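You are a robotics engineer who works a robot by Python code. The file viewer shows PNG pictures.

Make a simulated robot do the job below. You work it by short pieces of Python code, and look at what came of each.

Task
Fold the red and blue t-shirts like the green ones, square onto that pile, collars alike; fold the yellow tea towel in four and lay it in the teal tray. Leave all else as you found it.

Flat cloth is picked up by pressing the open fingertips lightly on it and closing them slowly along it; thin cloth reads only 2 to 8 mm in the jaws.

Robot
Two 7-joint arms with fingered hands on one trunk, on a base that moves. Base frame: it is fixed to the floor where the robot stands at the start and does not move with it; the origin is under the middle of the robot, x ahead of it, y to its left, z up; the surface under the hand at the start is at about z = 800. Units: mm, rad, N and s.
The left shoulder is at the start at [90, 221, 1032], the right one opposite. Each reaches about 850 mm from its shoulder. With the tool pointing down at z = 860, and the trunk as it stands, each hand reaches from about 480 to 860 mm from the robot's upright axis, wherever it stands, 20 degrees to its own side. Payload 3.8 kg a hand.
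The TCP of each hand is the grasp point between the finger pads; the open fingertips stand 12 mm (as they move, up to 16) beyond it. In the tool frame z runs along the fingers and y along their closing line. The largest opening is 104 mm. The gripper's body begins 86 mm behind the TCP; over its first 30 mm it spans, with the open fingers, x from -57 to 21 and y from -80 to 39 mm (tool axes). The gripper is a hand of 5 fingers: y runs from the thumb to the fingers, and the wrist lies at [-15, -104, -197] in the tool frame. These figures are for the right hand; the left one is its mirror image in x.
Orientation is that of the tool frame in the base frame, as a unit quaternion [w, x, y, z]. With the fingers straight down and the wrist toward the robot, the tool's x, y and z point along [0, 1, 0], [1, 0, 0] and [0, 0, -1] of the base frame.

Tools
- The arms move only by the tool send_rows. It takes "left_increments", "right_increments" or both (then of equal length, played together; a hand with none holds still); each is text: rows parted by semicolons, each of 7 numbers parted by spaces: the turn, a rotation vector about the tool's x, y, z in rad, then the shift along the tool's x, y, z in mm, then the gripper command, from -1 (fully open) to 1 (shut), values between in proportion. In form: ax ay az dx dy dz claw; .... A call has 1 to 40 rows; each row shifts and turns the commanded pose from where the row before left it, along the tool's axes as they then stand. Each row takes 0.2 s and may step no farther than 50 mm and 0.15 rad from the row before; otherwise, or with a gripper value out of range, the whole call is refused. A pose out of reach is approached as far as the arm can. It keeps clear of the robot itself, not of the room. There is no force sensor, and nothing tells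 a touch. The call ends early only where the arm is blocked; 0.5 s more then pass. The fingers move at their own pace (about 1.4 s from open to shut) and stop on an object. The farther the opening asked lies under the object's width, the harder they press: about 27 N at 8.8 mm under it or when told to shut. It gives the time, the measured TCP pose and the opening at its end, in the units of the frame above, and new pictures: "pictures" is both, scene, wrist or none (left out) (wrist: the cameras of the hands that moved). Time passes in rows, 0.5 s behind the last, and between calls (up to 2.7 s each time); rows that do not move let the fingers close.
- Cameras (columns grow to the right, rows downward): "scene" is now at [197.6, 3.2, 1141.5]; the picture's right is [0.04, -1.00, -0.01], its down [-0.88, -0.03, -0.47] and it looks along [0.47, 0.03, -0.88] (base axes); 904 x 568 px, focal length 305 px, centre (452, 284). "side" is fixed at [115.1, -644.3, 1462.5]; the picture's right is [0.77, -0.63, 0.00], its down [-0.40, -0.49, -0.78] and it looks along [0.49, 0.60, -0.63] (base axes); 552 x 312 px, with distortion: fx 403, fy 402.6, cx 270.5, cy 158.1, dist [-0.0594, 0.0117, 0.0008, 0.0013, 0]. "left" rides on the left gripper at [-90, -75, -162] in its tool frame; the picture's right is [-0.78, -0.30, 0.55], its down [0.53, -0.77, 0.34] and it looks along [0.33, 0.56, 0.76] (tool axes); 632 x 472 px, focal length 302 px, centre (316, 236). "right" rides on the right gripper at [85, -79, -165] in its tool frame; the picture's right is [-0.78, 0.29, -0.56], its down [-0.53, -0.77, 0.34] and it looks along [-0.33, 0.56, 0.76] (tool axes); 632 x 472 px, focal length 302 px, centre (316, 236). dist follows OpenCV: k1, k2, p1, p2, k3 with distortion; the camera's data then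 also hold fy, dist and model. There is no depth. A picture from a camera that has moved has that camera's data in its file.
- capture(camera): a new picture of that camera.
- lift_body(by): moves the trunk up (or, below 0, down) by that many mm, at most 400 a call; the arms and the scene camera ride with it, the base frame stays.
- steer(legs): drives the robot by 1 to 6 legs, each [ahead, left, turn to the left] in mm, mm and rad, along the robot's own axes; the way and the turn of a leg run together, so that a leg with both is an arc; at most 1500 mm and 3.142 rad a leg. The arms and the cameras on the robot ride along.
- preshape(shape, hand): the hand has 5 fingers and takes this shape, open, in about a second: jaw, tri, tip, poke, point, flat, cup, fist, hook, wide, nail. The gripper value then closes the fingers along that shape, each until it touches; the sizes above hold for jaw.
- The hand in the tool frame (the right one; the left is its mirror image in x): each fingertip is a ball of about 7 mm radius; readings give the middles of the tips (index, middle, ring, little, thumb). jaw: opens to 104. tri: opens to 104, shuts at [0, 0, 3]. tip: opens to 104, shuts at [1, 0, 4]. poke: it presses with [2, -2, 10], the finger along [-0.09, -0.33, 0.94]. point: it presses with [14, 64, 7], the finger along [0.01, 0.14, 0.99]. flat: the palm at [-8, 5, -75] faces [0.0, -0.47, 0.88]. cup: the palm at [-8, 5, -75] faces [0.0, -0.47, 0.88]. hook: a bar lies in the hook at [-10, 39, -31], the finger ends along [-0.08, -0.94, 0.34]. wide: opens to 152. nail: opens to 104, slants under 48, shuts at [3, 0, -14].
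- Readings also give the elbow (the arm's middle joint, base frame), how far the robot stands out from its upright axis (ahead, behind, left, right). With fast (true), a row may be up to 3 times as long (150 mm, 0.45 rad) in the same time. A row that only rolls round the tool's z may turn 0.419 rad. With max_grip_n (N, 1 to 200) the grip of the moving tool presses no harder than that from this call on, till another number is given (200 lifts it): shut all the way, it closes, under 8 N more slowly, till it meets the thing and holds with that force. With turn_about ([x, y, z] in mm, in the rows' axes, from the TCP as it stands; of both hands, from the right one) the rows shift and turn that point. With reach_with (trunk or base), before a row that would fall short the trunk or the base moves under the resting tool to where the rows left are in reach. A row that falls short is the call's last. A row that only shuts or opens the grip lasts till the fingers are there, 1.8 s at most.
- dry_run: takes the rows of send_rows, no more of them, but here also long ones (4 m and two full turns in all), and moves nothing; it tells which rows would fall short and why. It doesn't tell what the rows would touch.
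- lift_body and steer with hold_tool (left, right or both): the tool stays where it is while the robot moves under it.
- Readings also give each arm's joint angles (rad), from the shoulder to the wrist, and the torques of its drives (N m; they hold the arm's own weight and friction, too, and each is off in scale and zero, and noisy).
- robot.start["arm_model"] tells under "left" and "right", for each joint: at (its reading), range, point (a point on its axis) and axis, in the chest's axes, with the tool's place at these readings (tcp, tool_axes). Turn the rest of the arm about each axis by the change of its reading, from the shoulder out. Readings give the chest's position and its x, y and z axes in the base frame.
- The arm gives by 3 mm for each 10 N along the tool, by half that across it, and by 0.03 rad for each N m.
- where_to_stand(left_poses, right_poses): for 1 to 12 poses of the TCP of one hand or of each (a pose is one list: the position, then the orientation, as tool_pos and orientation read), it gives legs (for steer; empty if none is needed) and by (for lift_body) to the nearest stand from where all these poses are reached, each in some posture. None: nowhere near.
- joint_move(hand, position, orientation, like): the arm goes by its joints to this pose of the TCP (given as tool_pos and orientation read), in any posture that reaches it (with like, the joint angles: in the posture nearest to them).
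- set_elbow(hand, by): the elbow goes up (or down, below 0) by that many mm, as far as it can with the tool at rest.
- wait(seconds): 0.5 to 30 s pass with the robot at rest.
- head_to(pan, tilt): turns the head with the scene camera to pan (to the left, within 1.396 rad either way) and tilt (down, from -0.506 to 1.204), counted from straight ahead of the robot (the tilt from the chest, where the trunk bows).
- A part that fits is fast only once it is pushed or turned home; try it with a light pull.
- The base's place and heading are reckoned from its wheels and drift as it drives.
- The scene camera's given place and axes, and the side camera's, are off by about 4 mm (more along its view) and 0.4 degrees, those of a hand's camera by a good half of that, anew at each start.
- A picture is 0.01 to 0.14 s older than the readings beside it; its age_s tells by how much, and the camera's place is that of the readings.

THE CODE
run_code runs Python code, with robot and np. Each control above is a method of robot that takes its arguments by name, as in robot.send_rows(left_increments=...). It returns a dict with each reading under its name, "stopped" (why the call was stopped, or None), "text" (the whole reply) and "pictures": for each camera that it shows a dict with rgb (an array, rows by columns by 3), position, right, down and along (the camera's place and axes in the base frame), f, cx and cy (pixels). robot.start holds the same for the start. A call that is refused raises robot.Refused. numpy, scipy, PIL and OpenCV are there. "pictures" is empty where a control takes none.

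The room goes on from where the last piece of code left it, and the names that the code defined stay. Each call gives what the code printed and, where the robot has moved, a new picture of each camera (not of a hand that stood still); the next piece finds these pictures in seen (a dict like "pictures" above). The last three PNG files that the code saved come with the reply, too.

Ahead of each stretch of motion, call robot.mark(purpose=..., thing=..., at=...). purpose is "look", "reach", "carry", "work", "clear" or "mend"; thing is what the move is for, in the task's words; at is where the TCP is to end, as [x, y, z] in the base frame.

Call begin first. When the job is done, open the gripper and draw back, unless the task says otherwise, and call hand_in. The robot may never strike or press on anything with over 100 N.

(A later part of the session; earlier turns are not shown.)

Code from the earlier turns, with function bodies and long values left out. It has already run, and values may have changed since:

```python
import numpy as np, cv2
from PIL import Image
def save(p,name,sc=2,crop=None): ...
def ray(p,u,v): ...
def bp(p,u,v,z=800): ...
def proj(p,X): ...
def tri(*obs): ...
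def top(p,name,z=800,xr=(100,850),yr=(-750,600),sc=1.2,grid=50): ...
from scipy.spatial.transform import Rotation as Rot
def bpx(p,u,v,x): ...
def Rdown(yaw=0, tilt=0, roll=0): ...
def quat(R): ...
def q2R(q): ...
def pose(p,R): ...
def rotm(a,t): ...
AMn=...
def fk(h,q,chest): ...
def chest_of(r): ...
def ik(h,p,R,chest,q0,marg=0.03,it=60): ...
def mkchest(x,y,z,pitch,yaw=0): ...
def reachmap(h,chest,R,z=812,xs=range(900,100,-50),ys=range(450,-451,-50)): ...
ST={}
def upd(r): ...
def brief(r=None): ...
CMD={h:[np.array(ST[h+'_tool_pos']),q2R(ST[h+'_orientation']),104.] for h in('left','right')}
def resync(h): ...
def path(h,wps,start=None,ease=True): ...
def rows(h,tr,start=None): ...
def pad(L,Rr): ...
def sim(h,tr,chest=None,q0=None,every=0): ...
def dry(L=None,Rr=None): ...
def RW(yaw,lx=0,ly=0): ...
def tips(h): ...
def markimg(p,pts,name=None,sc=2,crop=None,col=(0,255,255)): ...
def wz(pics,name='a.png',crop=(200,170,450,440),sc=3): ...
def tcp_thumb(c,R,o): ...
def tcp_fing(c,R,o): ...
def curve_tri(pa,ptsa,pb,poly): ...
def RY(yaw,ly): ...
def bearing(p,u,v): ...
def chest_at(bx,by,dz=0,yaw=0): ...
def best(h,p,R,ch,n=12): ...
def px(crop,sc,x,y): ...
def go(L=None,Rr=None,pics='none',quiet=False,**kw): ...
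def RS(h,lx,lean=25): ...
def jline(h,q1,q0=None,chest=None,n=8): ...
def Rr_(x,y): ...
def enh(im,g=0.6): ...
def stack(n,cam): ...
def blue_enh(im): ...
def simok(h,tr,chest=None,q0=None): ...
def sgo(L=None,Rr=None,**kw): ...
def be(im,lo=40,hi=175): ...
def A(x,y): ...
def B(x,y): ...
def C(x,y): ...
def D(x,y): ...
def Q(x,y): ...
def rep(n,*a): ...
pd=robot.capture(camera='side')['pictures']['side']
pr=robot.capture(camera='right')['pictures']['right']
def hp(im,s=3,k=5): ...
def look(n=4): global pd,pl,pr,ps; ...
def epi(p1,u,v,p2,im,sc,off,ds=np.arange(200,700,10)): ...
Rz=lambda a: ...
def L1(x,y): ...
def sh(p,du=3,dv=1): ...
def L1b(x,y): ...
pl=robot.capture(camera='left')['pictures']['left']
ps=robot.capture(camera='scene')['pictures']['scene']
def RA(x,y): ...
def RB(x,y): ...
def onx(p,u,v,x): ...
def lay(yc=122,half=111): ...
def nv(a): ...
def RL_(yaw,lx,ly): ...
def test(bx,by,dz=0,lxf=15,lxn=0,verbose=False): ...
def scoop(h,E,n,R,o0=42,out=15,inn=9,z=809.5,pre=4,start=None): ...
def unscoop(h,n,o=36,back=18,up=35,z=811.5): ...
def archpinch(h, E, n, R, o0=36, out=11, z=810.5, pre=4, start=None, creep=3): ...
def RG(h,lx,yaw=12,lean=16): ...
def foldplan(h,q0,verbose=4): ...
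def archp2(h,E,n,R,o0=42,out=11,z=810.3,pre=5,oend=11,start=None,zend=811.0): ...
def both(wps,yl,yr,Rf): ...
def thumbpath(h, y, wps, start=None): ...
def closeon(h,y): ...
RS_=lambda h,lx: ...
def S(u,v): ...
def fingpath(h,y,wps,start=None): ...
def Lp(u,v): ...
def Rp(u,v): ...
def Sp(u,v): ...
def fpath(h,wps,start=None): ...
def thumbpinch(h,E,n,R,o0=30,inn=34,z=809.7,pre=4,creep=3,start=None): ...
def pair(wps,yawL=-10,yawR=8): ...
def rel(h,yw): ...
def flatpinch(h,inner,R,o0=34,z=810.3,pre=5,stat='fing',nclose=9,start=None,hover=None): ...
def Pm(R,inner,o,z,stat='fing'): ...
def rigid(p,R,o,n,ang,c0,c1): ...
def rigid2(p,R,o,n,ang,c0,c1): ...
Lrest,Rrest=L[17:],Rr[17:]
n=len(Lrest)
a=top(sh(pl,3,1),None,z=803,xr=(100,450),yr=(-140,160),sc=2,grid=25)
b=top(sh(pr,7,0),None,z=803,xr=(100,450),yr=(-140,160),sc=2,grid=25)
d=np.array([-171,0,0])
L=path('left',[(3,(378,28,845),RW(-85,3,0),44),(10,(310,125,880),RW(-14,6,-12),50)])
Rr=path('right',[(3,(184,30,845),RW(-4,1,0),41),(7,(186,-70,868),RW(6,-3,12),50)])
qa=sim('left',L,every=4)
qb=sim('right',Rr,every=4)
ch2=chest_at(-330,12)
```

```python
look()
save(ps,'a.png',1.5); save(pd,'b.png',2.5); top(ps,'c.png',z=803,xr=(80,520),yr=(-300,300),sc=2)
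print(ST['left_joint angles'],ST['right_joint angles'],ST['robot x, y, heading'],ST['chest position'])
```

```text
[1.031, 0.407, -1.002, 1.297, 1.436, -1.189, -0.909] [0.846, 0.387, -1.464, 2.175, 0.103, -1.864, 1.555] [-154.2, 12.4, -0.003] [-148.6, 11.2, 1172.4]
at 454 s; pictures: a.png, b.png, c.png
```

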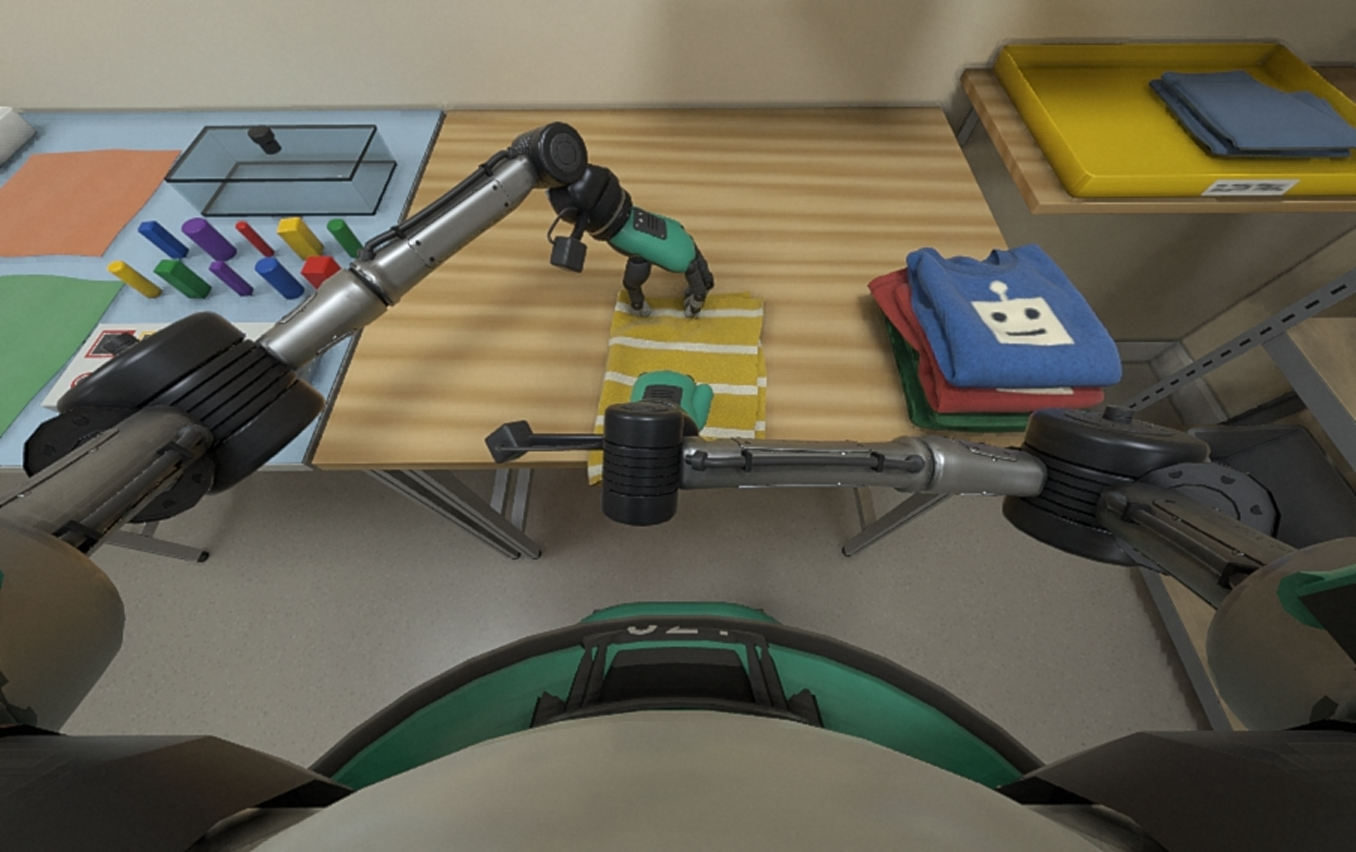

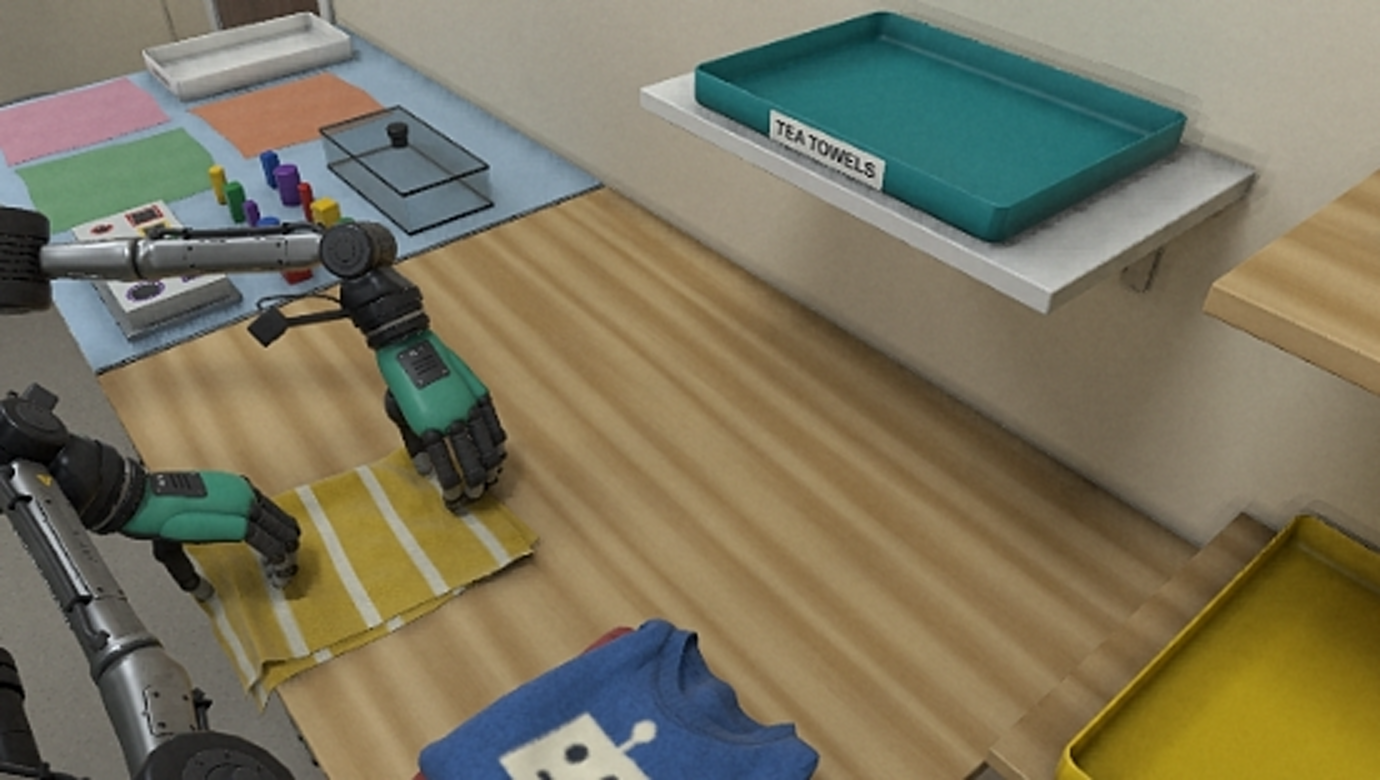

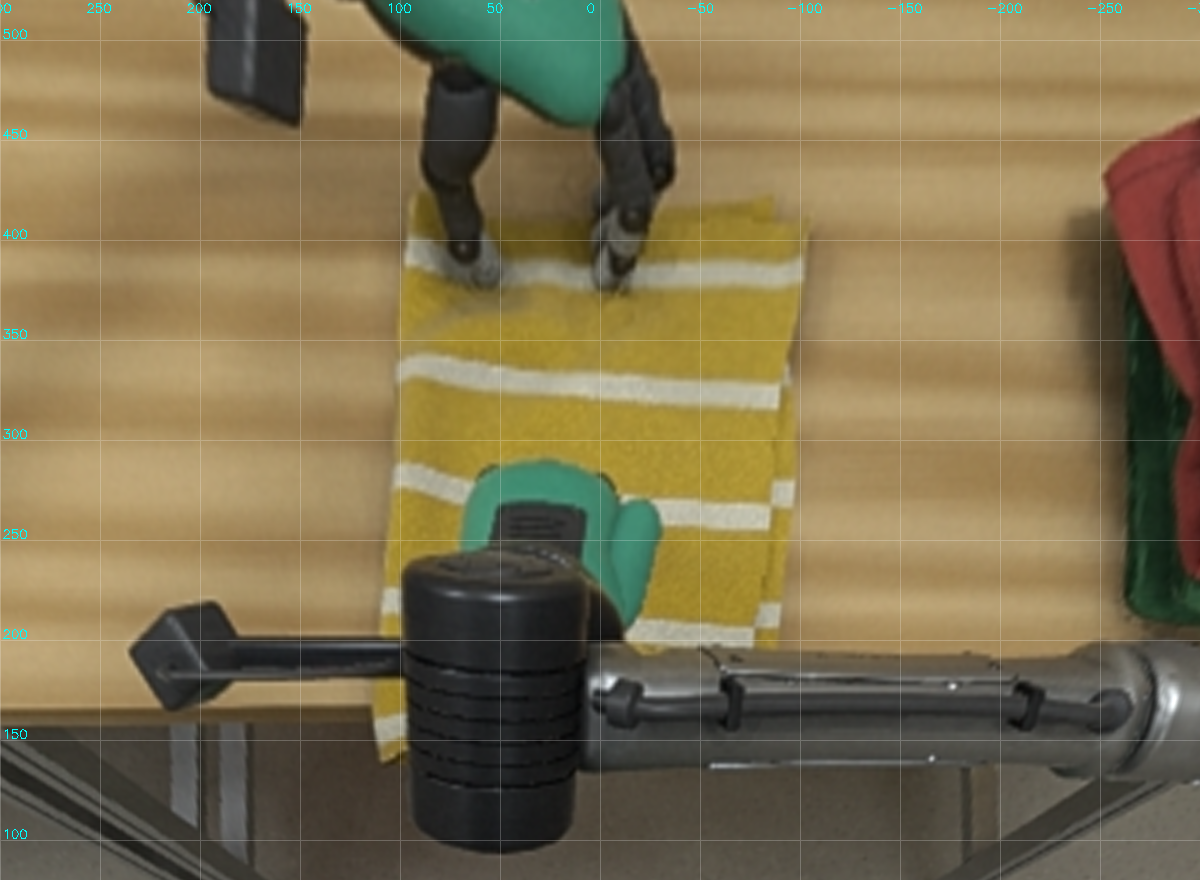

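```python
for h in CMD: print(h,Rot.from_matrix(CMD[h][1]).as_euler('zyx',degrees=True).round(1),CMD[h][1].round(2).tolist())
L=path('left',[(3,(378,28,845),None,48),(11,(310,125,880),RW(-14,6,-12),50)])
Rr=path('right',[(3,(184,30,845),None,46),(8,(186,-30,862),RW(0,20,12),50)])
ql=sim('left',L); qr=sim('right',Rr)
dry(L,Rr)
ch=chest_at(-334,12,0)
# after steer
L0=[np.array([130,125,880.]),RW(-14,6,-12),50]; R0=[np.array([186,-30,862.]),RW(0,20,12),50]
for b in np.linspace(-154,-334,8):
    qr,e,pts=ik('right',R0[0],R0[1],chest_at(b,12,0),qr)
print(qr.round(2),e)
L2=path('left',[(6,(112,105,850),RS('left',42,20),58),(7,(108,97,797),RS('left',76,20),60)],start=L0)
R2=path('right',[(6,(118,-60,850),RS('right',42,20),58),(7,(108,-67,797),RS('right',76,20),60)],start=R0)
sim('left',L2,ch,ql,2); sim('right',R2,ch,qr,2)
```

```text
left [ -2.9  -0.1 178.6] [[1.0, 0.05, -0.0], [0.05, -1.0, -0.02], [-0.0, 0.02, -1.0]]
right [-85.    0.7 178.9] [[0.09, 1.0, 0.01], [1.0, -0.09, -0.02], [-0.02, 0.01, -1.0]]
left sim bad [] min elbow z 1008 q end [ 0.57  0.96 -0.76  2.24  0.57 -1.05  0.86]
right sim bad [(9, np.float64(0.025)), (10, np.float64(0.049))] min elbow z 962 q end [ 0.85  0.83 -1.62  2.48 -0.32 -1.5   1.71]
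left 14 max step [17.95  0.12]
right 14 max step [12.74  0.05]
right hand would fall short: row 11 (row 11: joint 4 at its end (1 is at the shoulder); short by 11.0 mm and 0.052 rad; the last pose is in reach with the trunk moved by 50.0 mm; with reach_with the robot looks for a place from which the rows are in reach)
left fingertips at the last pose, as now bent (base frame): [[337.0, 112.0, 881.0], [342.0, 128.0, 878.0], [346.0, 144.0, 879.0], [351.0, 161.0, 889.0], [283.0, 131.0, 872.0]]
right fingertips at the last pose, as now bent (base frame): [[213.0, -23.0, 869.0], [214.0, -40.0, 866.0], [215.0, -57.0, 865.0], [213.0, -73.0, 875.0], [160.0, -28.0, 850.0]]
[ 1.08  0.77 -1.44  2.05  0.07 -1.12  1.58] 8.765796426069223e-06
0 [126. 121. 876.] [ 0.47  0.98 -0.75  2.29  0.39 -0.96  0.97] elb [-207.  465. 1008.] wr [  -8.  204. 1035.]
2 [119. 113. 867.] [ 0.24  0.96 -0.71  2.32 -0.05 -0.81  1.19] elb [-245.  461.  989.] wr [-46. 199. 991.]
4 [113. 107. 856.] [-0.02  0.83 -0.62  2.28 -0.56 -0.65  1.42] elb [-293.  438.  958.] wr [-76. 191. 941.]
6 [111. 103. 844.] [-0.22  0.61 -0.5   2.17 -1.12 -0.43  1.7 ] elb [-347.  390.  927.] wr [-92. 185. 891.]
8 [109. 100. 830.] [-0.25  0.54 -0.51  2.02 -1.88 -0.44  2.32] elb [-358.  370.  918.] wr [-98. 182. 842.]
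10 [108.  98. 814.] [-0.12  0.59 -0.68  1.83 -2.14 -0.72  2.58] elb [-327.  380.  917.] wr [-99. 179. 791.]
12 [108.  97. 797.] [-0.02  0.55 -0.79  1.6  -2.33 -0.97  2.73] elb [-303.  367.  907.] wr [-92. 178. 739.]
left sim bad [] min elbow z 907 q end [-0.02  0.55 -0.79  1.6  -2.33 -0.97  2.73]
0 [170. -37. 862.] [ 1.03  0.83 -1.46  2.12 -0.07 -1.1   1.65] elb [-113. -404. 1037.] wr [ -1. -97. 992.]
2 [142. -49. 858.] [ 0.92  0.92 -1.49  2.21 -0.37 -1.06  1.8 ] elb [-144. -424. 1031.] wr [ -43. -118.  964.]
4 [123. -58. 853.] [ 0.82  0.98 -1.53  2.22 -0.69 -1.03  1.96] elb [-168. -436. 1026.] wr [ -72. -135.  931.]
6 [116. -62. 846.] [ 0.74  0.98 -1.56  2.15 -1.   -1.05  2.12] elb [-180. -435. 1016.] wr [ -87. -143.  893.]
8 [112. -64. 834.] [ 0.68  0.92 -1.59  2.02 -1.29 -1.14  2.26] elb [-184. -424.  999.] wr [ -96. -146.  846.]
10 [109. -66. 817.] [ 0.64  0.84 -1.63  1.84 -1.52 -1.26  2.39] elb [-182. -407.  979.] wr [ -98. -148.  794.]
12 [108. -67. 797.] [ 0.61  0.72 -1.66  1.6  -1.7  -1.4   2.5 ] elb [-178. -380.  957.] wr [ -92. -149.  739.]
right sim bad [] min elbow z 957 q end [ 0.61  0.72 -1.66  1.6  -1.7  -1.4   2.5 ]
at 454 s; pictures: scene, side
```

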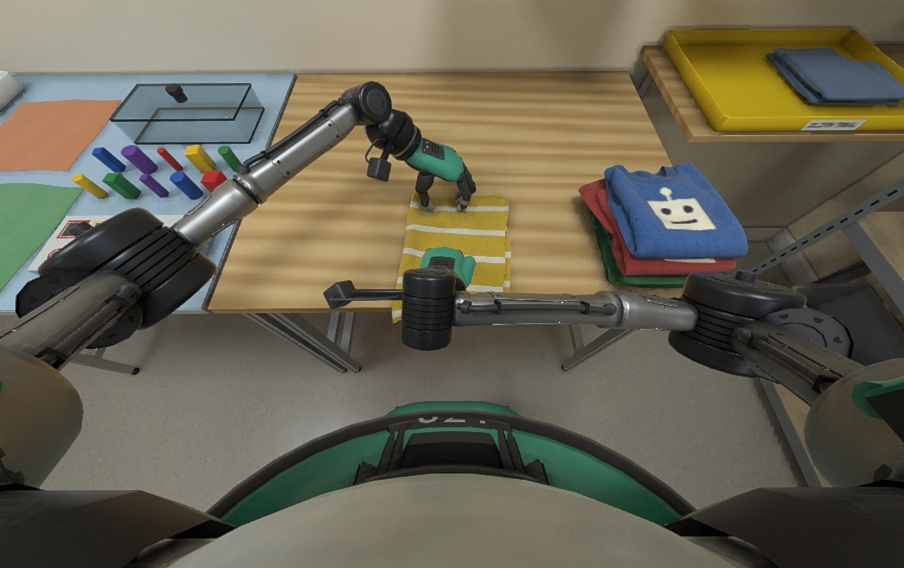

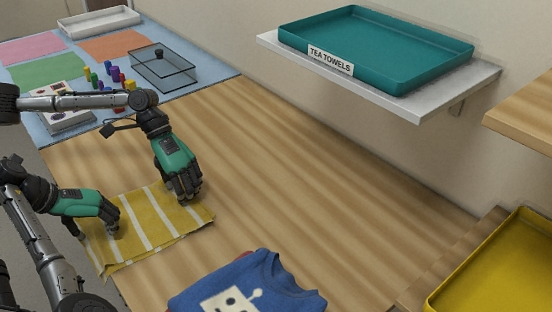

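```python
cam={'left':np.array([-90,-75,-162.]),'right':np.array([85,-79,-165.])}
def campos(h,e): return e[0]+e[1]@cam[h]
L=path('left',[(3,(378,28,845),None,48),(12,(305,140,875),RW(-8,8,-20),56)])
Rr=path('right',[(3,(184,30,845),None,46),(8,(188,-22,860),RW(-3,2,6),54)])
ql=sim('left',L); qr=sim('right',Rr); dry(L,Rr)
print(campos('left',L[-1]),campos('right',Rr[-1]))
L2p=pad(L,Rr)
print([round(np.linalg.norm(campos('left',a)-campos('right',b))) for a,b in zip(*L2p)])
```

```text
left sim bad [] min elbow z 1003 q end [ 0.38  1.04 -0.62  2.26  0.56 -0.88  0.98]
right sim bad [] min elbow z 962 q end [ 0.83  0.7  -1.32  2.44  0.2  -1.72  1.52]
left 15 max step [18.75  0.12]
right 15 max step [12.86  0.02]
every row is in reach
left fingertips at the last pose, as now bent (base frame): [[333.0, 129.0, 878.0], [337.0, 145.0, 873.0], [340.0, 162.0, 871.0], [343.0, 180.0, 878.0], [278.0, 143.0, 867.0]]
right fingertips at the last pose, as now bent (base frame): [[217.0, -17.0, 858.0], [215.0, -34.0, 856.0], [215.0, -51.0, 857.0], [216.0, -66.0, 869.0], [159.0, -19.0, 857.0]]
[ 194.12  121.47 1040.32] [ 107.55   49.28 1030.7 ]
[177, 176, 175, 169, 162, 155, 147, 140, 133, 128, 126, 121, 116, 114, 113]
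at 454 s; pictures: scene, side
```

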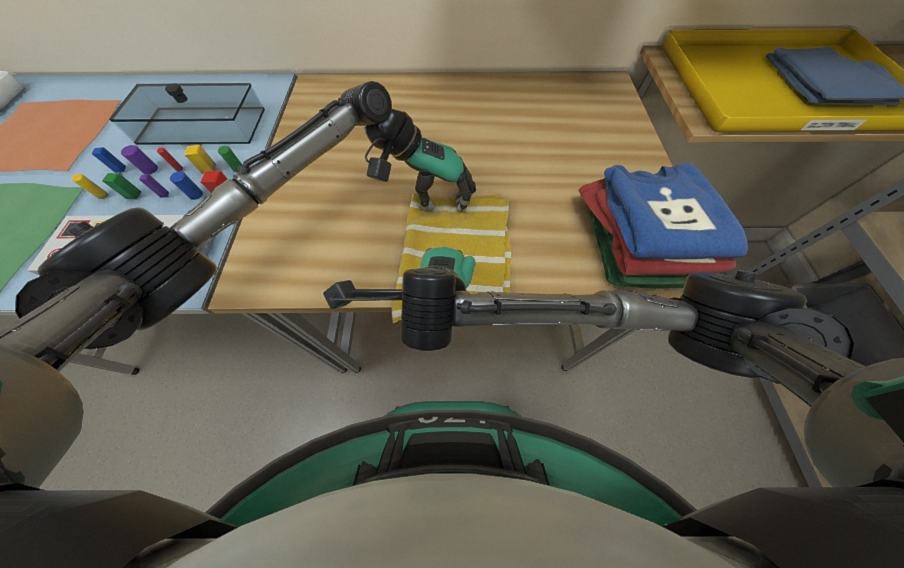

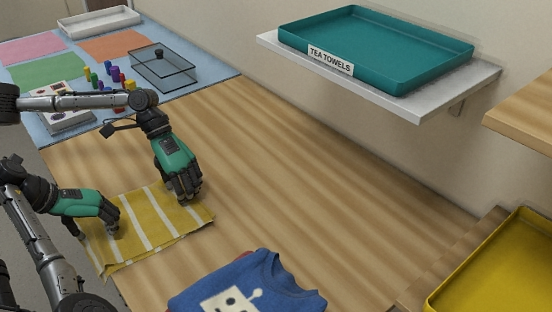

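```python
L=path('left',[(3,(378,28,845),None,48),(12,(305,146,875),RW(-8,8,-20),56)])
robot.mark(purpose='clear',thing='yellow tea towel',at=[305,146,875])
sgo(L,Rr)
robot.mark(purpose='reach',thing='yellow tea towel',at=[125,146,875])
r=upd(robot.steer(legs=[[-180,0,0]],hold_tool='right')); print(r['text'])
resync('left');resync('right')
```

```text
NOTE ["left joints allow a turn about the tool's z of: [0.524, -2.094]", "right joints allow a turn about the tool's z of: [0.349, -4.712]"]
left at [306.2, 146.0, 874.8] err [ 1.2  0.  -0.2] rot [-0. -0. -0.] open 54.8 tau [8.12, 7.21, 6.89, 2.92, -0.28, 1.1, 0.04]
right at [188.2, -22.1, 859.9] err [ 0.2 -0.1 -0.1] rot [ 0. -0. -0.] open 52.9 tau [7.69, 0.21, 4.68, 3.43, -0.76, 0.01, 0.15]
t: 462.1
left_tool_pos: [128.6, 144.6, 874.5]
left_orientation: [0.176, 0.75, 0.635, -0.062]
left_opening: 54.8
left_shape: jaw
left_fingertips: [[-6.3, 35.0, 3.9], [10.9, 34.8, 4.1], [28.3, 36.3, -0.4], [42.8, 36.7, -11.6], [-0.1, -36.3, 3.5]]
left_joint angles: [0.354, 1.047, -0.588, 2.26, 0.578, -0.866, 0.958]
left_joint torques: [8.68, 7.35, 6.97, 2.69, -0.25, 0.95, 0.05]
left_elbow: [-226.0, 475.9, 1018.1]
right_tool_pos: [191.0, -23.2, 859.6]
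right_orientation: [-0.025, 0.724, 0.688, 0.047]
right_opening: 52.9
right_shape: jaw
right_fingertips: [[5.7, 33.9, 5.2], [-10.7, 33.6, 3.9], [-28.0, 34.4, 0.3], [-43.3, 35.9, -12.0], [0.8, -34.2, 2.1]]
right_joint angles: [1.023, 0.56, -1.178, 1.881, 0.436, -1.405, 1.257]
right_joint torques: [12.35, 0.63, 6.48, 2.9, -0.57, 0.25, 0.11]
right_elbow: [-73.1, -342.9, 1014.9]
trunk travel left (down, up): [-245.0, 212.0]
robot x, y, heading: [-328.9, 10.2, 0.003]
stands out: [590.0, 360.0, 540.0, 420.0]
chest position: [-325.4, 10.1, 1172.5]
chest axes: [[0.9928, 0.0014, -0.1195], [-0.0015, 1.0, 0.0], [0.1195, 0.0002, 0.9928]]
head pan, tilt: [-0.002, 0.979]
at 462 s; pictures: scene, right, left, side
```

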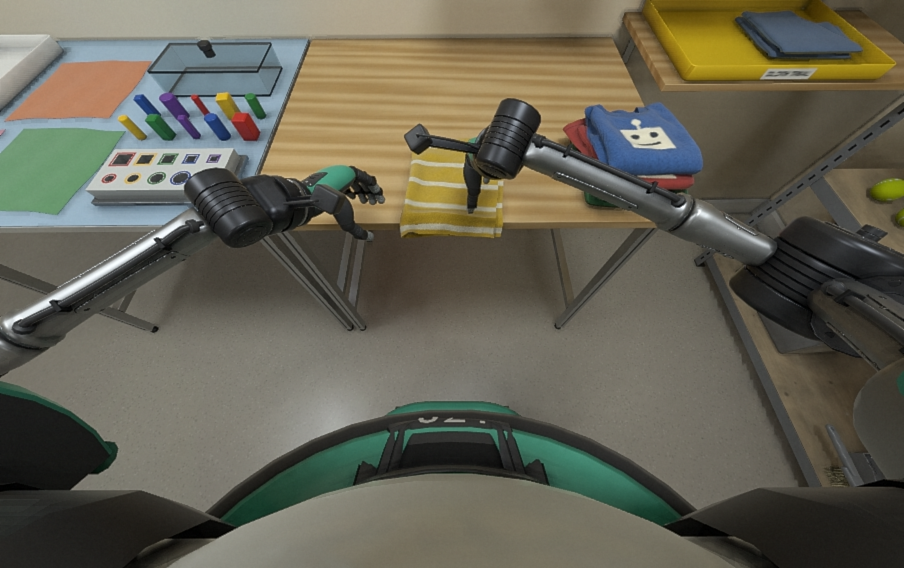

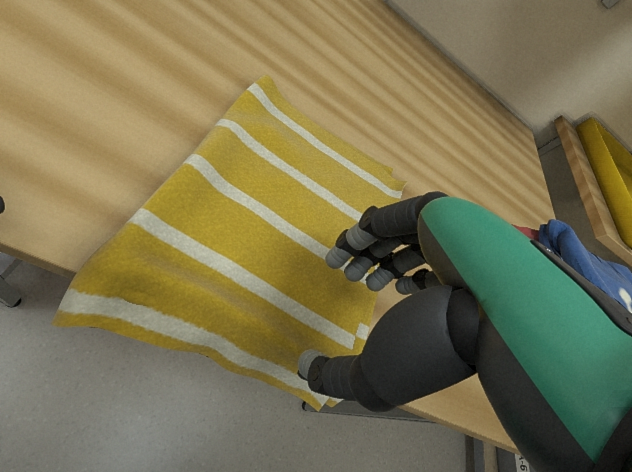

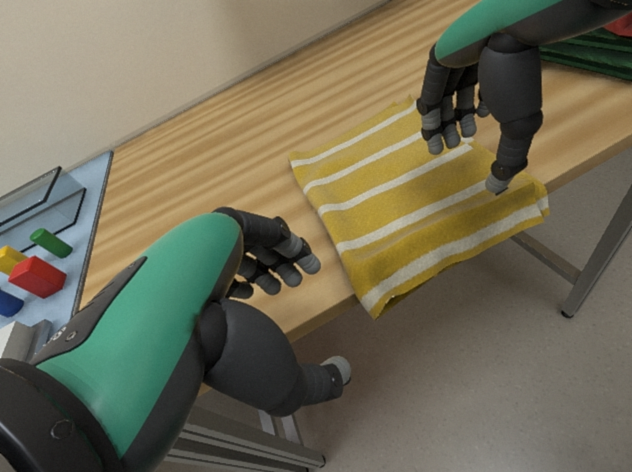

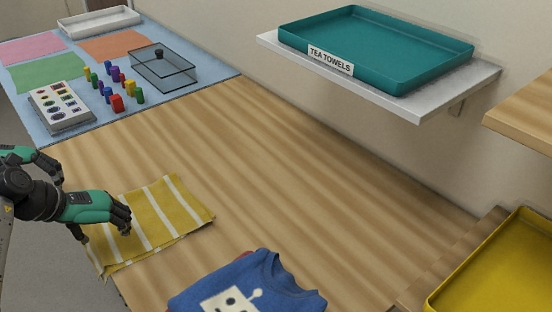

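```python
look()
save(pl,'a.png',4,(320,160,580,340)); save(pr,'b.png',3.5,(30,250,390,430)); save(ps,'c.png',8,(385,190,525,250))
print(ST['t'])
```

```text
462.1
at 462 s; pictures: a.png, b.png, c.png
```

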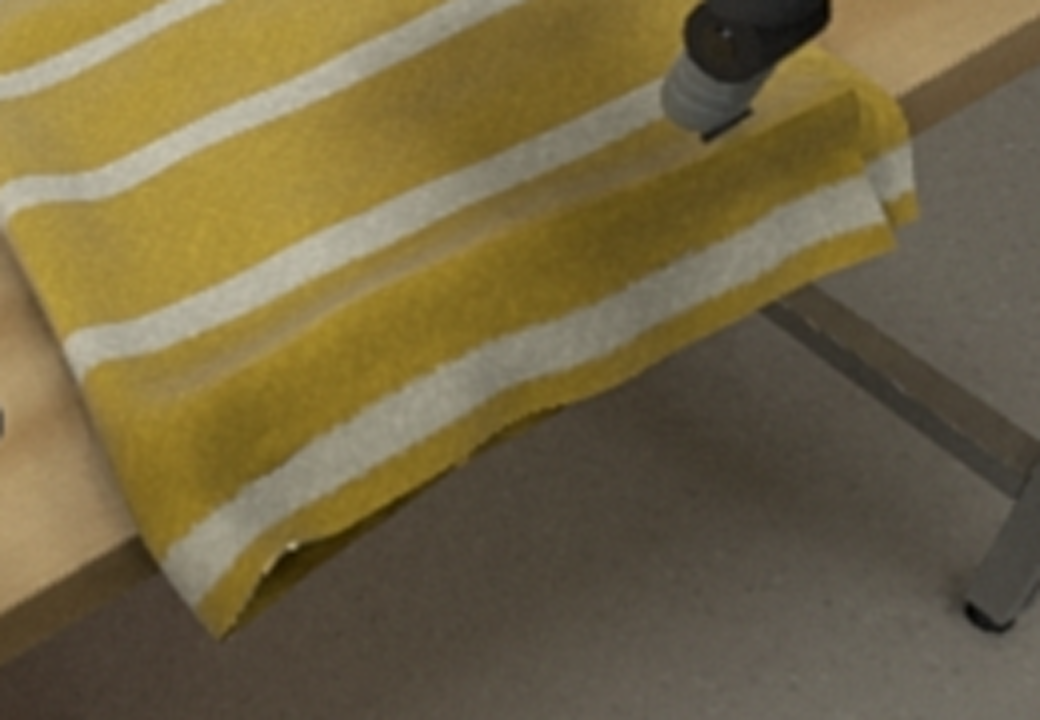

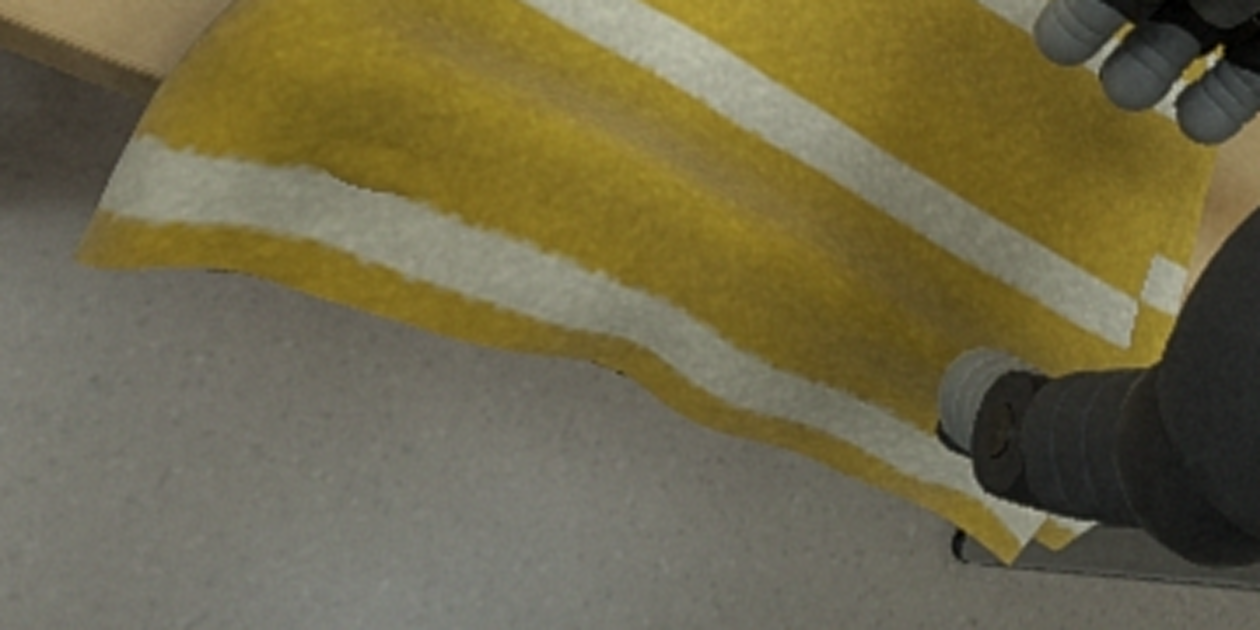

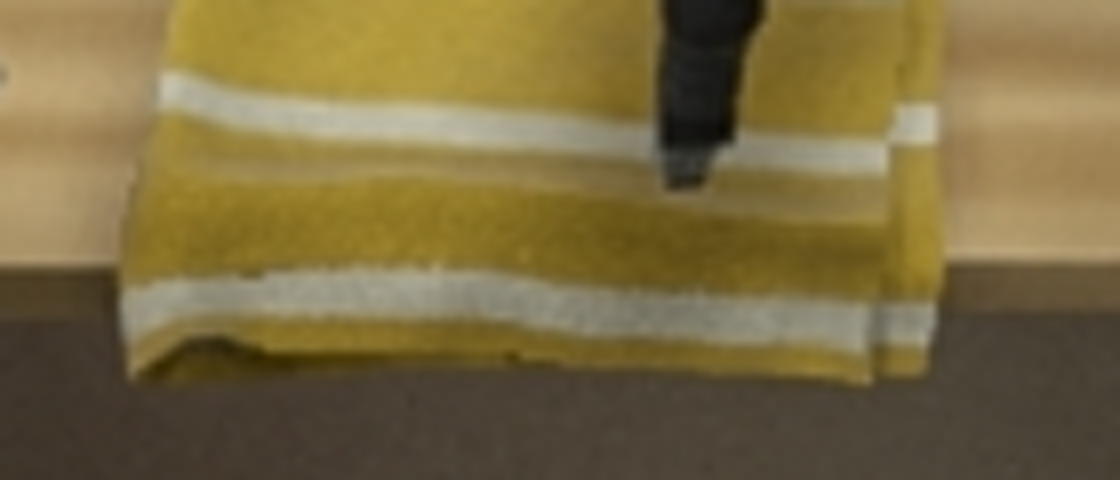

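```python
pl2=sh(pl,3,1); pr2=sh(pr,7,0)
def A(u,v): return (320+u/4,160+v/4)
def B(u,v): return (30+u/3.5,250+v/3.5)
def C(u,v): return (385+u/8,190+v/8)
def tri3(obs):
    M=np.zeros((3,3));b=np.zeros(3);rs=[]
    for p,uv in obs:
        o=np.array(p['position'],float); d=np.array(p['along'])+np.array(p['right'])*(uv[0]-p['cx'])/p['f']+np.array(p['down'])*(uv[1]-p['cy'])/p['f']; d/=np.linalg.norm(d)
        P=np.eye(3)-np.outer(d,d); M+=P;b+=P@o; rs.append((o,P))
    x=np.linalg.solve(M,b); return x.round(1),[round(float(np.linalg.norm(P@(x-o))),1) for o,P in rs]
for nm,a,b,c in [('foldcorner',(222,638),(78,262),(133,380)),('top open',(895,248),(1012,565),(872,385)),('bot open',(918,215),(1058,550),(928,375)),('stripe2 top r',(742,45),(1130,345),(888,172))]:
    print(nm,tri3([(pl2,A(*a)),(pr2,B(*b)),(ps,C(*c))]),tri3([(pl2,A(*a)),(pr2,B(*b))]))
print('edge',bp(pl2,*A(0,615),801),bp(pl2,*A(135,535),801),bp(pl2,*A(905,97),801),bp(pr2,*B(160,80),801),bp(pr2,*B(0,20),801),bp(ps,*C(100,268),801),bp(ps,*C(1000,262),801))
```

```text
foldcorner (array([138.6, 108.2, 798.1]), [3.3, 1.9, 1.6]) (array([137.9, 108.2, 802.8]), [2.4, 2.4])
top open (array([146.4, -71.4, 783.9]), [4.6, 3.5, 1.6]) (array([142.6, -61.5, 797.8]), [3.0, 3.0])
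bot open (array([153.3, -86.3, 778.1]), [4.5, 3.6, 1.9]) (array([148.3, -73.6, 794.7]), [2.6, 2.6])
stripe2 top r (array([193. , -74.4, 810.9]), [7.7, 5.0, 3.1]) (array([179.5, -53.2, 838.1]), [4.0, 4.0])
edge [171.24 149.33 801.  ] [172.04 114.03 801.  ] [172.56 -91.   801.  ] [165.7  113.73 801.  ] [165.05 137.68 801.  ] [168.39 117.33 801.  ] [ 170.36 -103.88  801.  ]
at 462 s; pictures: none, as the robot has not moved
```

```python
yl,yr=94,-61
L=path('left',[(7,(108,112,848),RS('left',42,20),60),(7,(108,yl,797),RS('left',76,20),60)])
Rr=path('right',[(7,(116,-56,850),RS('right',42,20),60),(7,(108,yr,797),RS('right',76,20),60)])
sim('left',L,every=2); sim('right',Rr,every=2); dry(L,Rr)
print([round(np.linalg.norm(campos('left',a)-campos('right',b))) for a,b in zip(L,Rr)])
def tipsof(h,e):
    s=1 if h=='right' else -1; o=e[2]
    return e[0]+np.array([[6*s,o/2+7,4],[-11*s,o/2+7,4],[-28*s,o/2+8,0],[-43*s,o/2+9,-12],[0,-o/2-7.5,2.7]])@e[1].T
for e in Rr[::2]: print(tipsof('right',e)[[0,2,4]].round().tolist())
print(AMn['left']['rng'])
```

```text
0 [124. 139. 872.] [ 0.27  1.04 -0.57  2.3   0.4  -0.82  1.04] elb [-238.  475. 1011.] wr [ -14.  233. 1021.]
2 [116. 129. 866.] [ 0.08  0.96 -0.53  2.34  0.03 -0.73  1.17] elb [-269.  463.  988.] wr [-47. 220. 989.]
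4 [110. 120. 858.] [-0.11  0.82 -0.48  2.32 -0.35 -0.61  1.26] elb [-309.  436.  958.] wr [-73. 206. 953.]
6 [108. 112. 848.] [-0.28  0.59 -0.41  2.24 -0.76 -0.41  1.36] elb [-358.  384.  928.] wr [-90. 194. 912.]
8 [108. 106. 836.] [-0.46  0.05 -0.16  2.11 -1.28  0.13  1.44] elb [-421.  240.  907.] wr [-98. 187. 866.]
10 [108. 100. 822.] [-0.45 -0.34  0.05  1.94 -1.13  0.6   1.02] elb [-410.  136.  919.] wr [-100.  182.  817.]
12 [108.  96. 806.] [-0.36 -0.36  0.12  1.73 -0.89  0.85  0.72] elb [-388.  131.  911.] wr [-96. 177. 765.]
left sim bad [] min elbow z 906 q end [-0.3  -0.37  0.17  1.61 -0.83  0.98  0.63]
0 [176. -30. 859.] [ 0.96  0.65 -1.2   2.01  0.31 -1.34  1.32] elb [ -92. -365. 1010.] wr [  46.  -67. 1038.]
2 [148. -42. 858.] [ 0.83  0.81 -1.25  2.19 -0.   -1.2   1.48] elb [-133. -402. 1006.] wr [ -13.  -95. 1004.]
4 [127. -51. 854.] [ 0.68  0.92 -1.29  2.25 -0.41 -1.05  1.68] elb [-172. -425. 1003.] wr [ -57. -119.  962.]
6 [116. -56. 850.] [ 0.55  0.96 -1.31  2.21 -0.86 -0.96  1.95] elb [-199. -434.  998.] wr [ -82. -138.  914.]
8 [112. -58. 841.] [ 0.48  0.93 -1.34  2.1  -1.2  -0.99  2.12] elb [-209. -427.  985.] wr [ -94. -140.  871.]
10 [110. -60. 827.] [ 0.45  0.86 -1.38  1.94 -1.5  -1.08  2.29] elb [-211. -413.  969.] wr [ -99. -142.  821.]
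12 [108. -61. 807.] [ 0.44  0.77 -1.43  1.73 -1.73 -1.22  2.44] elb [-208. -392.  951.] wr [ -96. -143.  767.]
right sim bad [] min elbow z 941 q end [ 0.45  0.71 -1.44  1.6  -1.83 -1.3   2.5 ]
left 14 max step [9.02 0.09]
right 14 max step [16.64  0.11]
every row is in reach
left fingertips at the last pose, as now bent (base frame): [[117.0, 87.0, 831.0], [123.0, 103.0, 829.0], [125.0, 120.0, 830.0], [120.0, 138.0, 833.0], [101.0, 93.0, 762.0]]
right fingertips at the last pose, as now bent (base frame): [[117.0, -54.0, 830.0], [123.0, -70.0, 829.0], [125.0, -87.0, 828.0], [119.0, -105.0, 832.0], [102.0, -60.0, 764.0]]
[114, 110, 108, 109, 111, 113, 115, 113, 111, 109, 108, 106, 104, 102]
[[210.0, -24.0, 861.0], [210.0, -59.0, 860.0], [141.0, -28.0, 852.0]]
[[182.0, -35.0, 866.0], [184.0, -69.0, 864.0], [115.0, -41.0, 843.0]]
[[159.0, -44.0, 871.0], [163.0, -78.0, 867.0], [96.0, -50.0, 833.0]]
[[145.0, -49.0, 873.0], [151.0, -82.0, 868.0], [90.0, -55.0, 823.0]]
[[137.0, -51.0, 869.0], [143.0, -85.0, 865.0], [91.0, -57.0, 810.0]]
[[129.0, -53.0, 858.0], [136.0, -86.0, 855.0], [94.0, -59.0, 792.0]]
[[122.0, -54.0, 842.0], [130.0, -87.0, 840.0], [98.0, -60.0, 771.0]]
[[-1.15  2.97]
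 [-0.4   2.57]
 [-2.57  2.57]
 [ 0.03  2.51]
 [-2.86  2.86]
 [-2.01  2.01]
 [-3.    3.  ]]
at 462 s; pictures: scene, side
```

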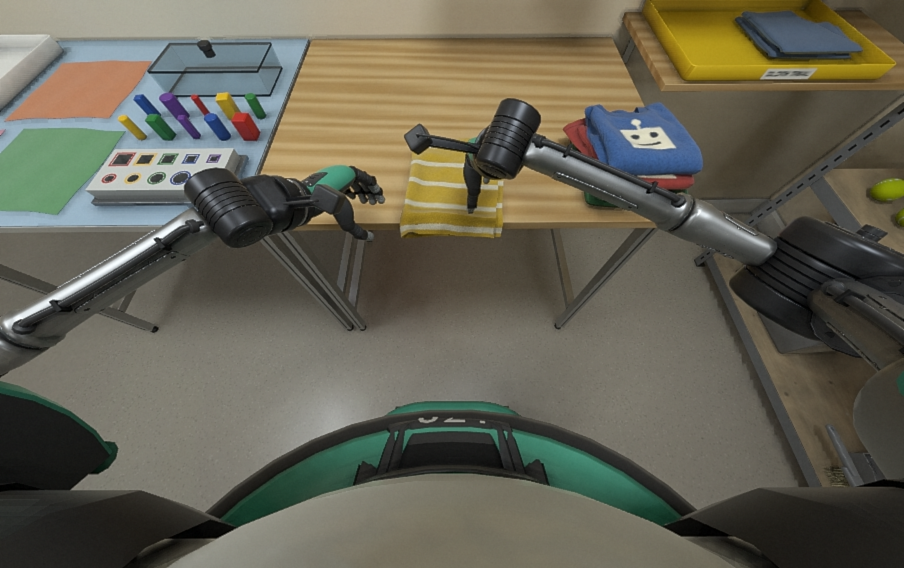

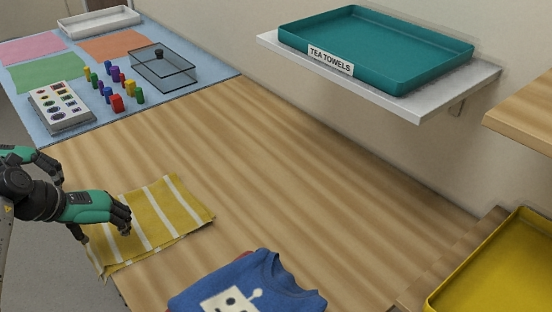

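```python
for ymid,lean,lxm,xm,zm in [(130,8,42,108,848),(135,0,45,108,845),(125,10,35,112,835),(130,5,50,110,850),(140,0,55,110,835)]:
    L=path('left',[(7,(xm,ymid,zm),RS('left',lxm,lean),60),(7,(108,yl,797),RS('left',76,20),60)])
    q=np.array(ST['left_joint angles']); qs=[]
    for p,R,o in L:
        q,e,pts=ik('left',p,R,chest_of(ST),q); qs.append(q)
    qs=np.array(qs)
    print((ymid,lean,lxm),'q6 max',qs[:,5].max().round(2),'dqmax',np.abs(np.diff(qs,axis=0)).max().round(2),'end',q.round(2),'elb',pts[3].round(),'camgap',min(round(np.linalg.norm(campos('left',a)-campos('right',b))) for a,b in zip(L,Rr)))
```

```text
(130, 8, 42) q6 max -0.55 dqmax 0.3 end [ 0.01  0.58 -0.84  1.61 -2.27 -1.    2.7 ] elb [-294.  372.  910.] camgap 96
(135, 0, 45) q6 max -0.78 dqmax 0.23 end [ 0.09  0.63 -0.96  1.61 -2.17 -1.06  2.64] elb [-277.  383.  917.] camgap 83
(125, 10, 35) q6 max -0.48 dqmax 0.4 end [ 0.    0.57 -0.83  1.61 -2.29 -0.99  2.71] elb [-297.  369.  909.] camgap 97
(130, 5, 50) q6 max -0.64 dqmax 0.29 end [ 0.04  0.59 -0.88  1.61 -2.24 -1.02  2.68] elb [-289.  375.  912.] camgap 93
(140, 0, 55) q6 max -0.72 dqmax 0.32 end [ 0.05  0.6  -0.9   1.61 -2.22 -1.03  2.67] elb [-285.  378.  914.] camgap 101
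at 462 s; pictures: none, as the robot has not moved
```

```python
L=path('left',[(7,(108,138,845),RS('left',47,3),60),(8,(108,yl,797),RS('left',76,20),60)])
Rr=path('right',[(7,(116,-56,850),RS('right',42,20),60),(8,(108,yr,797),RS('right',76,20),60)])
print('camgap',[round(np.linalg.norm(campos('left',a)-campos('right',b))) for a,b in zip(L,Rr)])
for h,tr,y in(('left',L,yl),('right',Rr,yr)):
    q=sim(h,tr)
    t=path(h,[(6,(150,y,812),RS(h,77,20),10),(6,(150,y,875),RS(h,45,20),0),(7,(135,y,950),RS(h,8,20),0),(6,(195,y-5,915),RS(h,-10,20),0),(7,(250,y-8,824),RS(h,-26,20),0),(5,(300,y-8,825),RS(h,-26,20),20)],start=tr[-1])
    sim(h,t,q0=q,every=3)
    globals()['t_'+h]=t
print('camgap',[round(np.linalg.norm(campos('left',a)-campos('right',b))) for a,b in zip(t_left,t_right)])
dry(L+t_left,Rr+t_right)
```

```text
camgap [113, 106, 101, 98, 96, 95, 94, 99, 102, 104, 106, 106, 105, 104, 102]
left sim bad [] min elbow z 914 q end [ 0.06  0.6  -0.91  1.61 -2.21 -1.03  2.67]
0 [118.  94. 798.] [ 0.08  0.59 -0.9   1.58 -2.21 -1.02  2.68] elb [-278.  375.  912.] wr [-82. 175. 739.]
3 [144.  94. 805.] [ 0.14  0.57 -0.89  1.55 -2.21 -0.99  2.7 ] elb [-264.  370.  910.] wr [-56. 175. 744.]
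6 [150.  94. 818.] [ 0.1   0.6  -0.84  1.68 -2.1  -0.85  2.62] elb [-272.  379.  915.] wr [-54. 176. 775.]
9 [150.  94. 851.] [-0.09  0.57 -0.56  2.01 -1.54 -0.43  2.07] elb [-316.  374.  913.] wr [-58. 175. 866.]
12 [149.  94. 887.] [ 0.1   0.75 -0.63  2.25 -0.51 -0.68  1.38] elb [-268.  419.  943.] wr [-46. 176. 959.]
15 [141.  94. 928.] [ 0.38  0.85 -0.66  2.37  0.1  -1.03  1.18] elb [-211.  438.  973.] wr [ -28.  176. 1051.]
18 [135.  94. 950.] [ 0.6   0.79 -0.63  2.32  0.53 -1.33  1.1 ] elb [-164.  426.  986.] wr [   6.  176. 1114.]
21 [158.  92. 938.] [ 0.72  0.7  -0.65  2.14  0.69 -1.41  1.03] elb [-135.  405.  987.] wr [  57.  173. 1120.]
24 [195.  89. 915.] [ 0.83  0.58 -0.68  1.86  0.79 -1.45  0.94] elb [-103.  377.  990.] wr [ 123.  171. 1111.]
27 [219.  87. 871.] [ 0.87  0.49 -0.72  1.62  0.83 -1.43  0.85] elb [-88. 353. 989.] wr [ 171.  169. 1074.]
30 [242.  86. 828.] [ 0.94  0.39 -0.75  1.32  0.87 -1.4   0.74] elb [-69. 323. 993.] wr [ 218.  168. 1035.]
33 [269.  86. 824.] [ 1.03  0.3  -0.76  1.09  0.9  -1.38  0.65] elb [ -48.  298. 1010.] wr [ 254.  168. 1032.]
36 [300.  86. 825.] [ 1.14  0.2  -0.76  0.84  0.91 -1.33  0.54] elb [ -28.  270. 1034.] wr [ 285.  168. 1033.]
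left sim bad [] min elbow z 910 q end [ 1.14  0.2  -0.76  0.84  0.91 -1.33  0.54]
right sim bad [] min elbow z 941 q end [ 0.45  0.71 -1.45  1.6  -1.83 -1.3   2.5 ]
0 [118. -61. 798.] [ 0.47  0.69 -1.44  1.58 -1.82 -1.29  2.51] elb [-199. -375.  941.] wr [ -82. -143.  739.]
3 [144. -61. 805.] [ 0.51  0.68 -1.42  1.54 -1.81 -1.25  2.54] elb [-188. -371.  942.] wr [ -56. -143.  745.]
6 [150. -61. 818.] [ 0.51  0.74 -1.39  1.67 -1.7  -1.15  2.47] elb [-190. -385.  952.] wr [ -54. -143.  776.]
9 [150. -61. 851.] [ 0.51  0.88 -1.28  2.01 -1.25 -0.94  2.17] elb [-198. -418.  979.] wr [ -58. -143.  866.]
12 [149. -61. 887.] [ 0.62  0.97 -1.21  2.24 -0.6  -0.91  1.8 ] elb [-186. -437. 1009.] wr [ -46. -143.  959.]
15 [141. -61. 928.] [ 0.84  1.01 -1.14  2.36  0.07 -1.04  1.54] elb [-159. -444. 1043.] wr [ -28. -143. 1051.]
18 [135. -61. 950.] [ 1.02  0.97 -1.07  2.32  0.6  -1.19  1.39] elb [-131. -438. 1064.] wr [   6. -143. 1114.]
21 [158. -63. 938.] [ 1.08  0.9  -1.06  2.13  0.81 -1.22  1.27] elb [-111. -422. 1064.] wr [  57. -145. 1121.]
24 [195. -66. 915.] [ 1.13  0.78 -1.08  1.86  0.98 -1.24  1.12] elb [ -86. -397. 1061.] wr [ 123. -148. 1111.]
27 [219. -68. 871.] [ 1.13  0.67 -1.1   1.62  1.06 -1.22  1.  ] elb [ -70. -372. 1050.] wr [ 171. -149. 1074.]
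30 [242. -69. 828.] [ 1.15  0.54 -1.13  1.33  1.15 -1.22  0.85] elb [ -53. -337. 1042.] wr [ 218. -150. 1035.]
33 [269. -69. 824.] [ 1.2   0.43 -1.12  1.1   1.2  -1.23  0.74] elb [ -35. -307. 1049.] wr [ 254. -151. 1032.]
36 [300. -69. 825.] [ 1.26  0.3  -1.11  0.85  1.22 -1.21  0.61] elb [ -19. -273. 1061.] wr [ 285. -151. 1033.]
right sim bad [] min elbow z 941 q end [ 1.26  0.3  -1.11  0.85  1.22 -1.21  0.61]
camgap [102, 102, 102, 102, 102, 102, 102, 102, 102, 102, 102, 102, 102, 102, 102, 102, 102, 102, 102, 102, 102, 102, 102, 102, 102, 102, 102, 102, 102, 102, 102, 102, 102, 102, 102, 102, 102]
left 40 max step [30.86  0.21]
right 40 max step [30.86  0.21]
every row is in reach
left fingertips at the last pose, as now bent (base frame): [[330.0, 79.0, 809.0], [326.0, 95.0, 804.0], [327.0, 112.0, 801.0], [331.0, 130.0, 806.0], [266.0, 85.0, 839.0]]
right fingertips at the last pose, as now bent (base frame): [[329.0, -62.0, 810.0], [326.0, -78.0, 804.0], [326.0, -95.0, 803.0], [330.0, -113.0, 807.0], [267.0, -68.0, 838.0]]
at 462 s; pictures: scene, side
```

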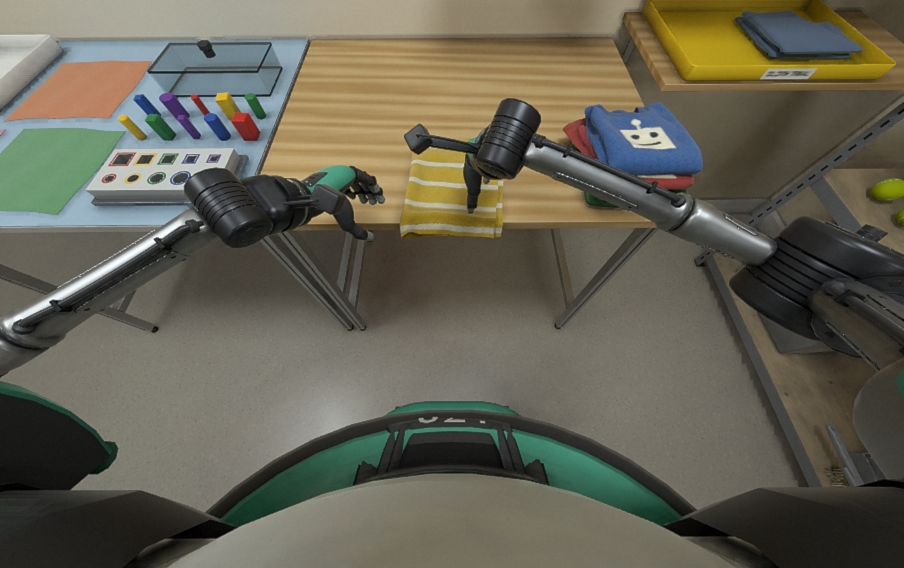

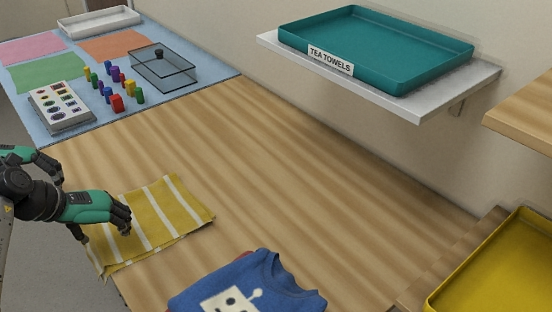

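```python
robot.mark(purpose='reach',thing='yellow tea towel',at=[108,yl,797])
sgo(L,Rr)
print(ST['left_joint angles'],ST['right_joint angles'],ST['left_elbow'],ST['right_elbow'])
look(); save(pl,'a.png',3,(200,150,560,420)); save(pr,'b.png',3,(72,150,432,420)); save(ps,'c.png',4,(330,150,570,300))
print(tips('left').round(),tips('right').round())
```

```text
NOTE ["left joints allow a turn about the tool's z of: [2.793, -3.142]", "right joints allow a turn about the tool's z of: [2.967, -2.967]"]
left at [107.6, 93.3, 797.5] err [-0.4 -0.7  0.5] rot [0. 0. 0.] open 59.2 tau [4.3, 3.75, 3.77, 4.84, -0.34, -0.58, 0.02]
right at [107.7, -60.6, 797.4] err [-0.3  0.4  0.4] rot [0. 0. 0.] open 60.3 tau [6.69, 3.35, 3.39, 3.54, -0.7, -0.82, 0.17]
[0.066, 0.613, -0.923, 1.609, -2.196, -1.038, 2.651] [0.45, 0.705, -1.449, 1.6, -1.826, -1.3, 2.501] [-283.1, 379.9, 915.0] [-203.9, -378.1, 941.0]
[[118.  87. 833.]
 [124. 103. 831.]
 [125. 120. 831.]
 [120. 136. 834.]
 [101.  93. 760.]] [[ 119.  -54.  833.]
 [ 124.  -70.  831.]
 [ 127.  -87.  830.]
 [ 120. -104.  835.]
 [ 101.  -59.  760.]]
at 466 s; pictures: scene, right, left, side, a.png, b.png, c.png
```

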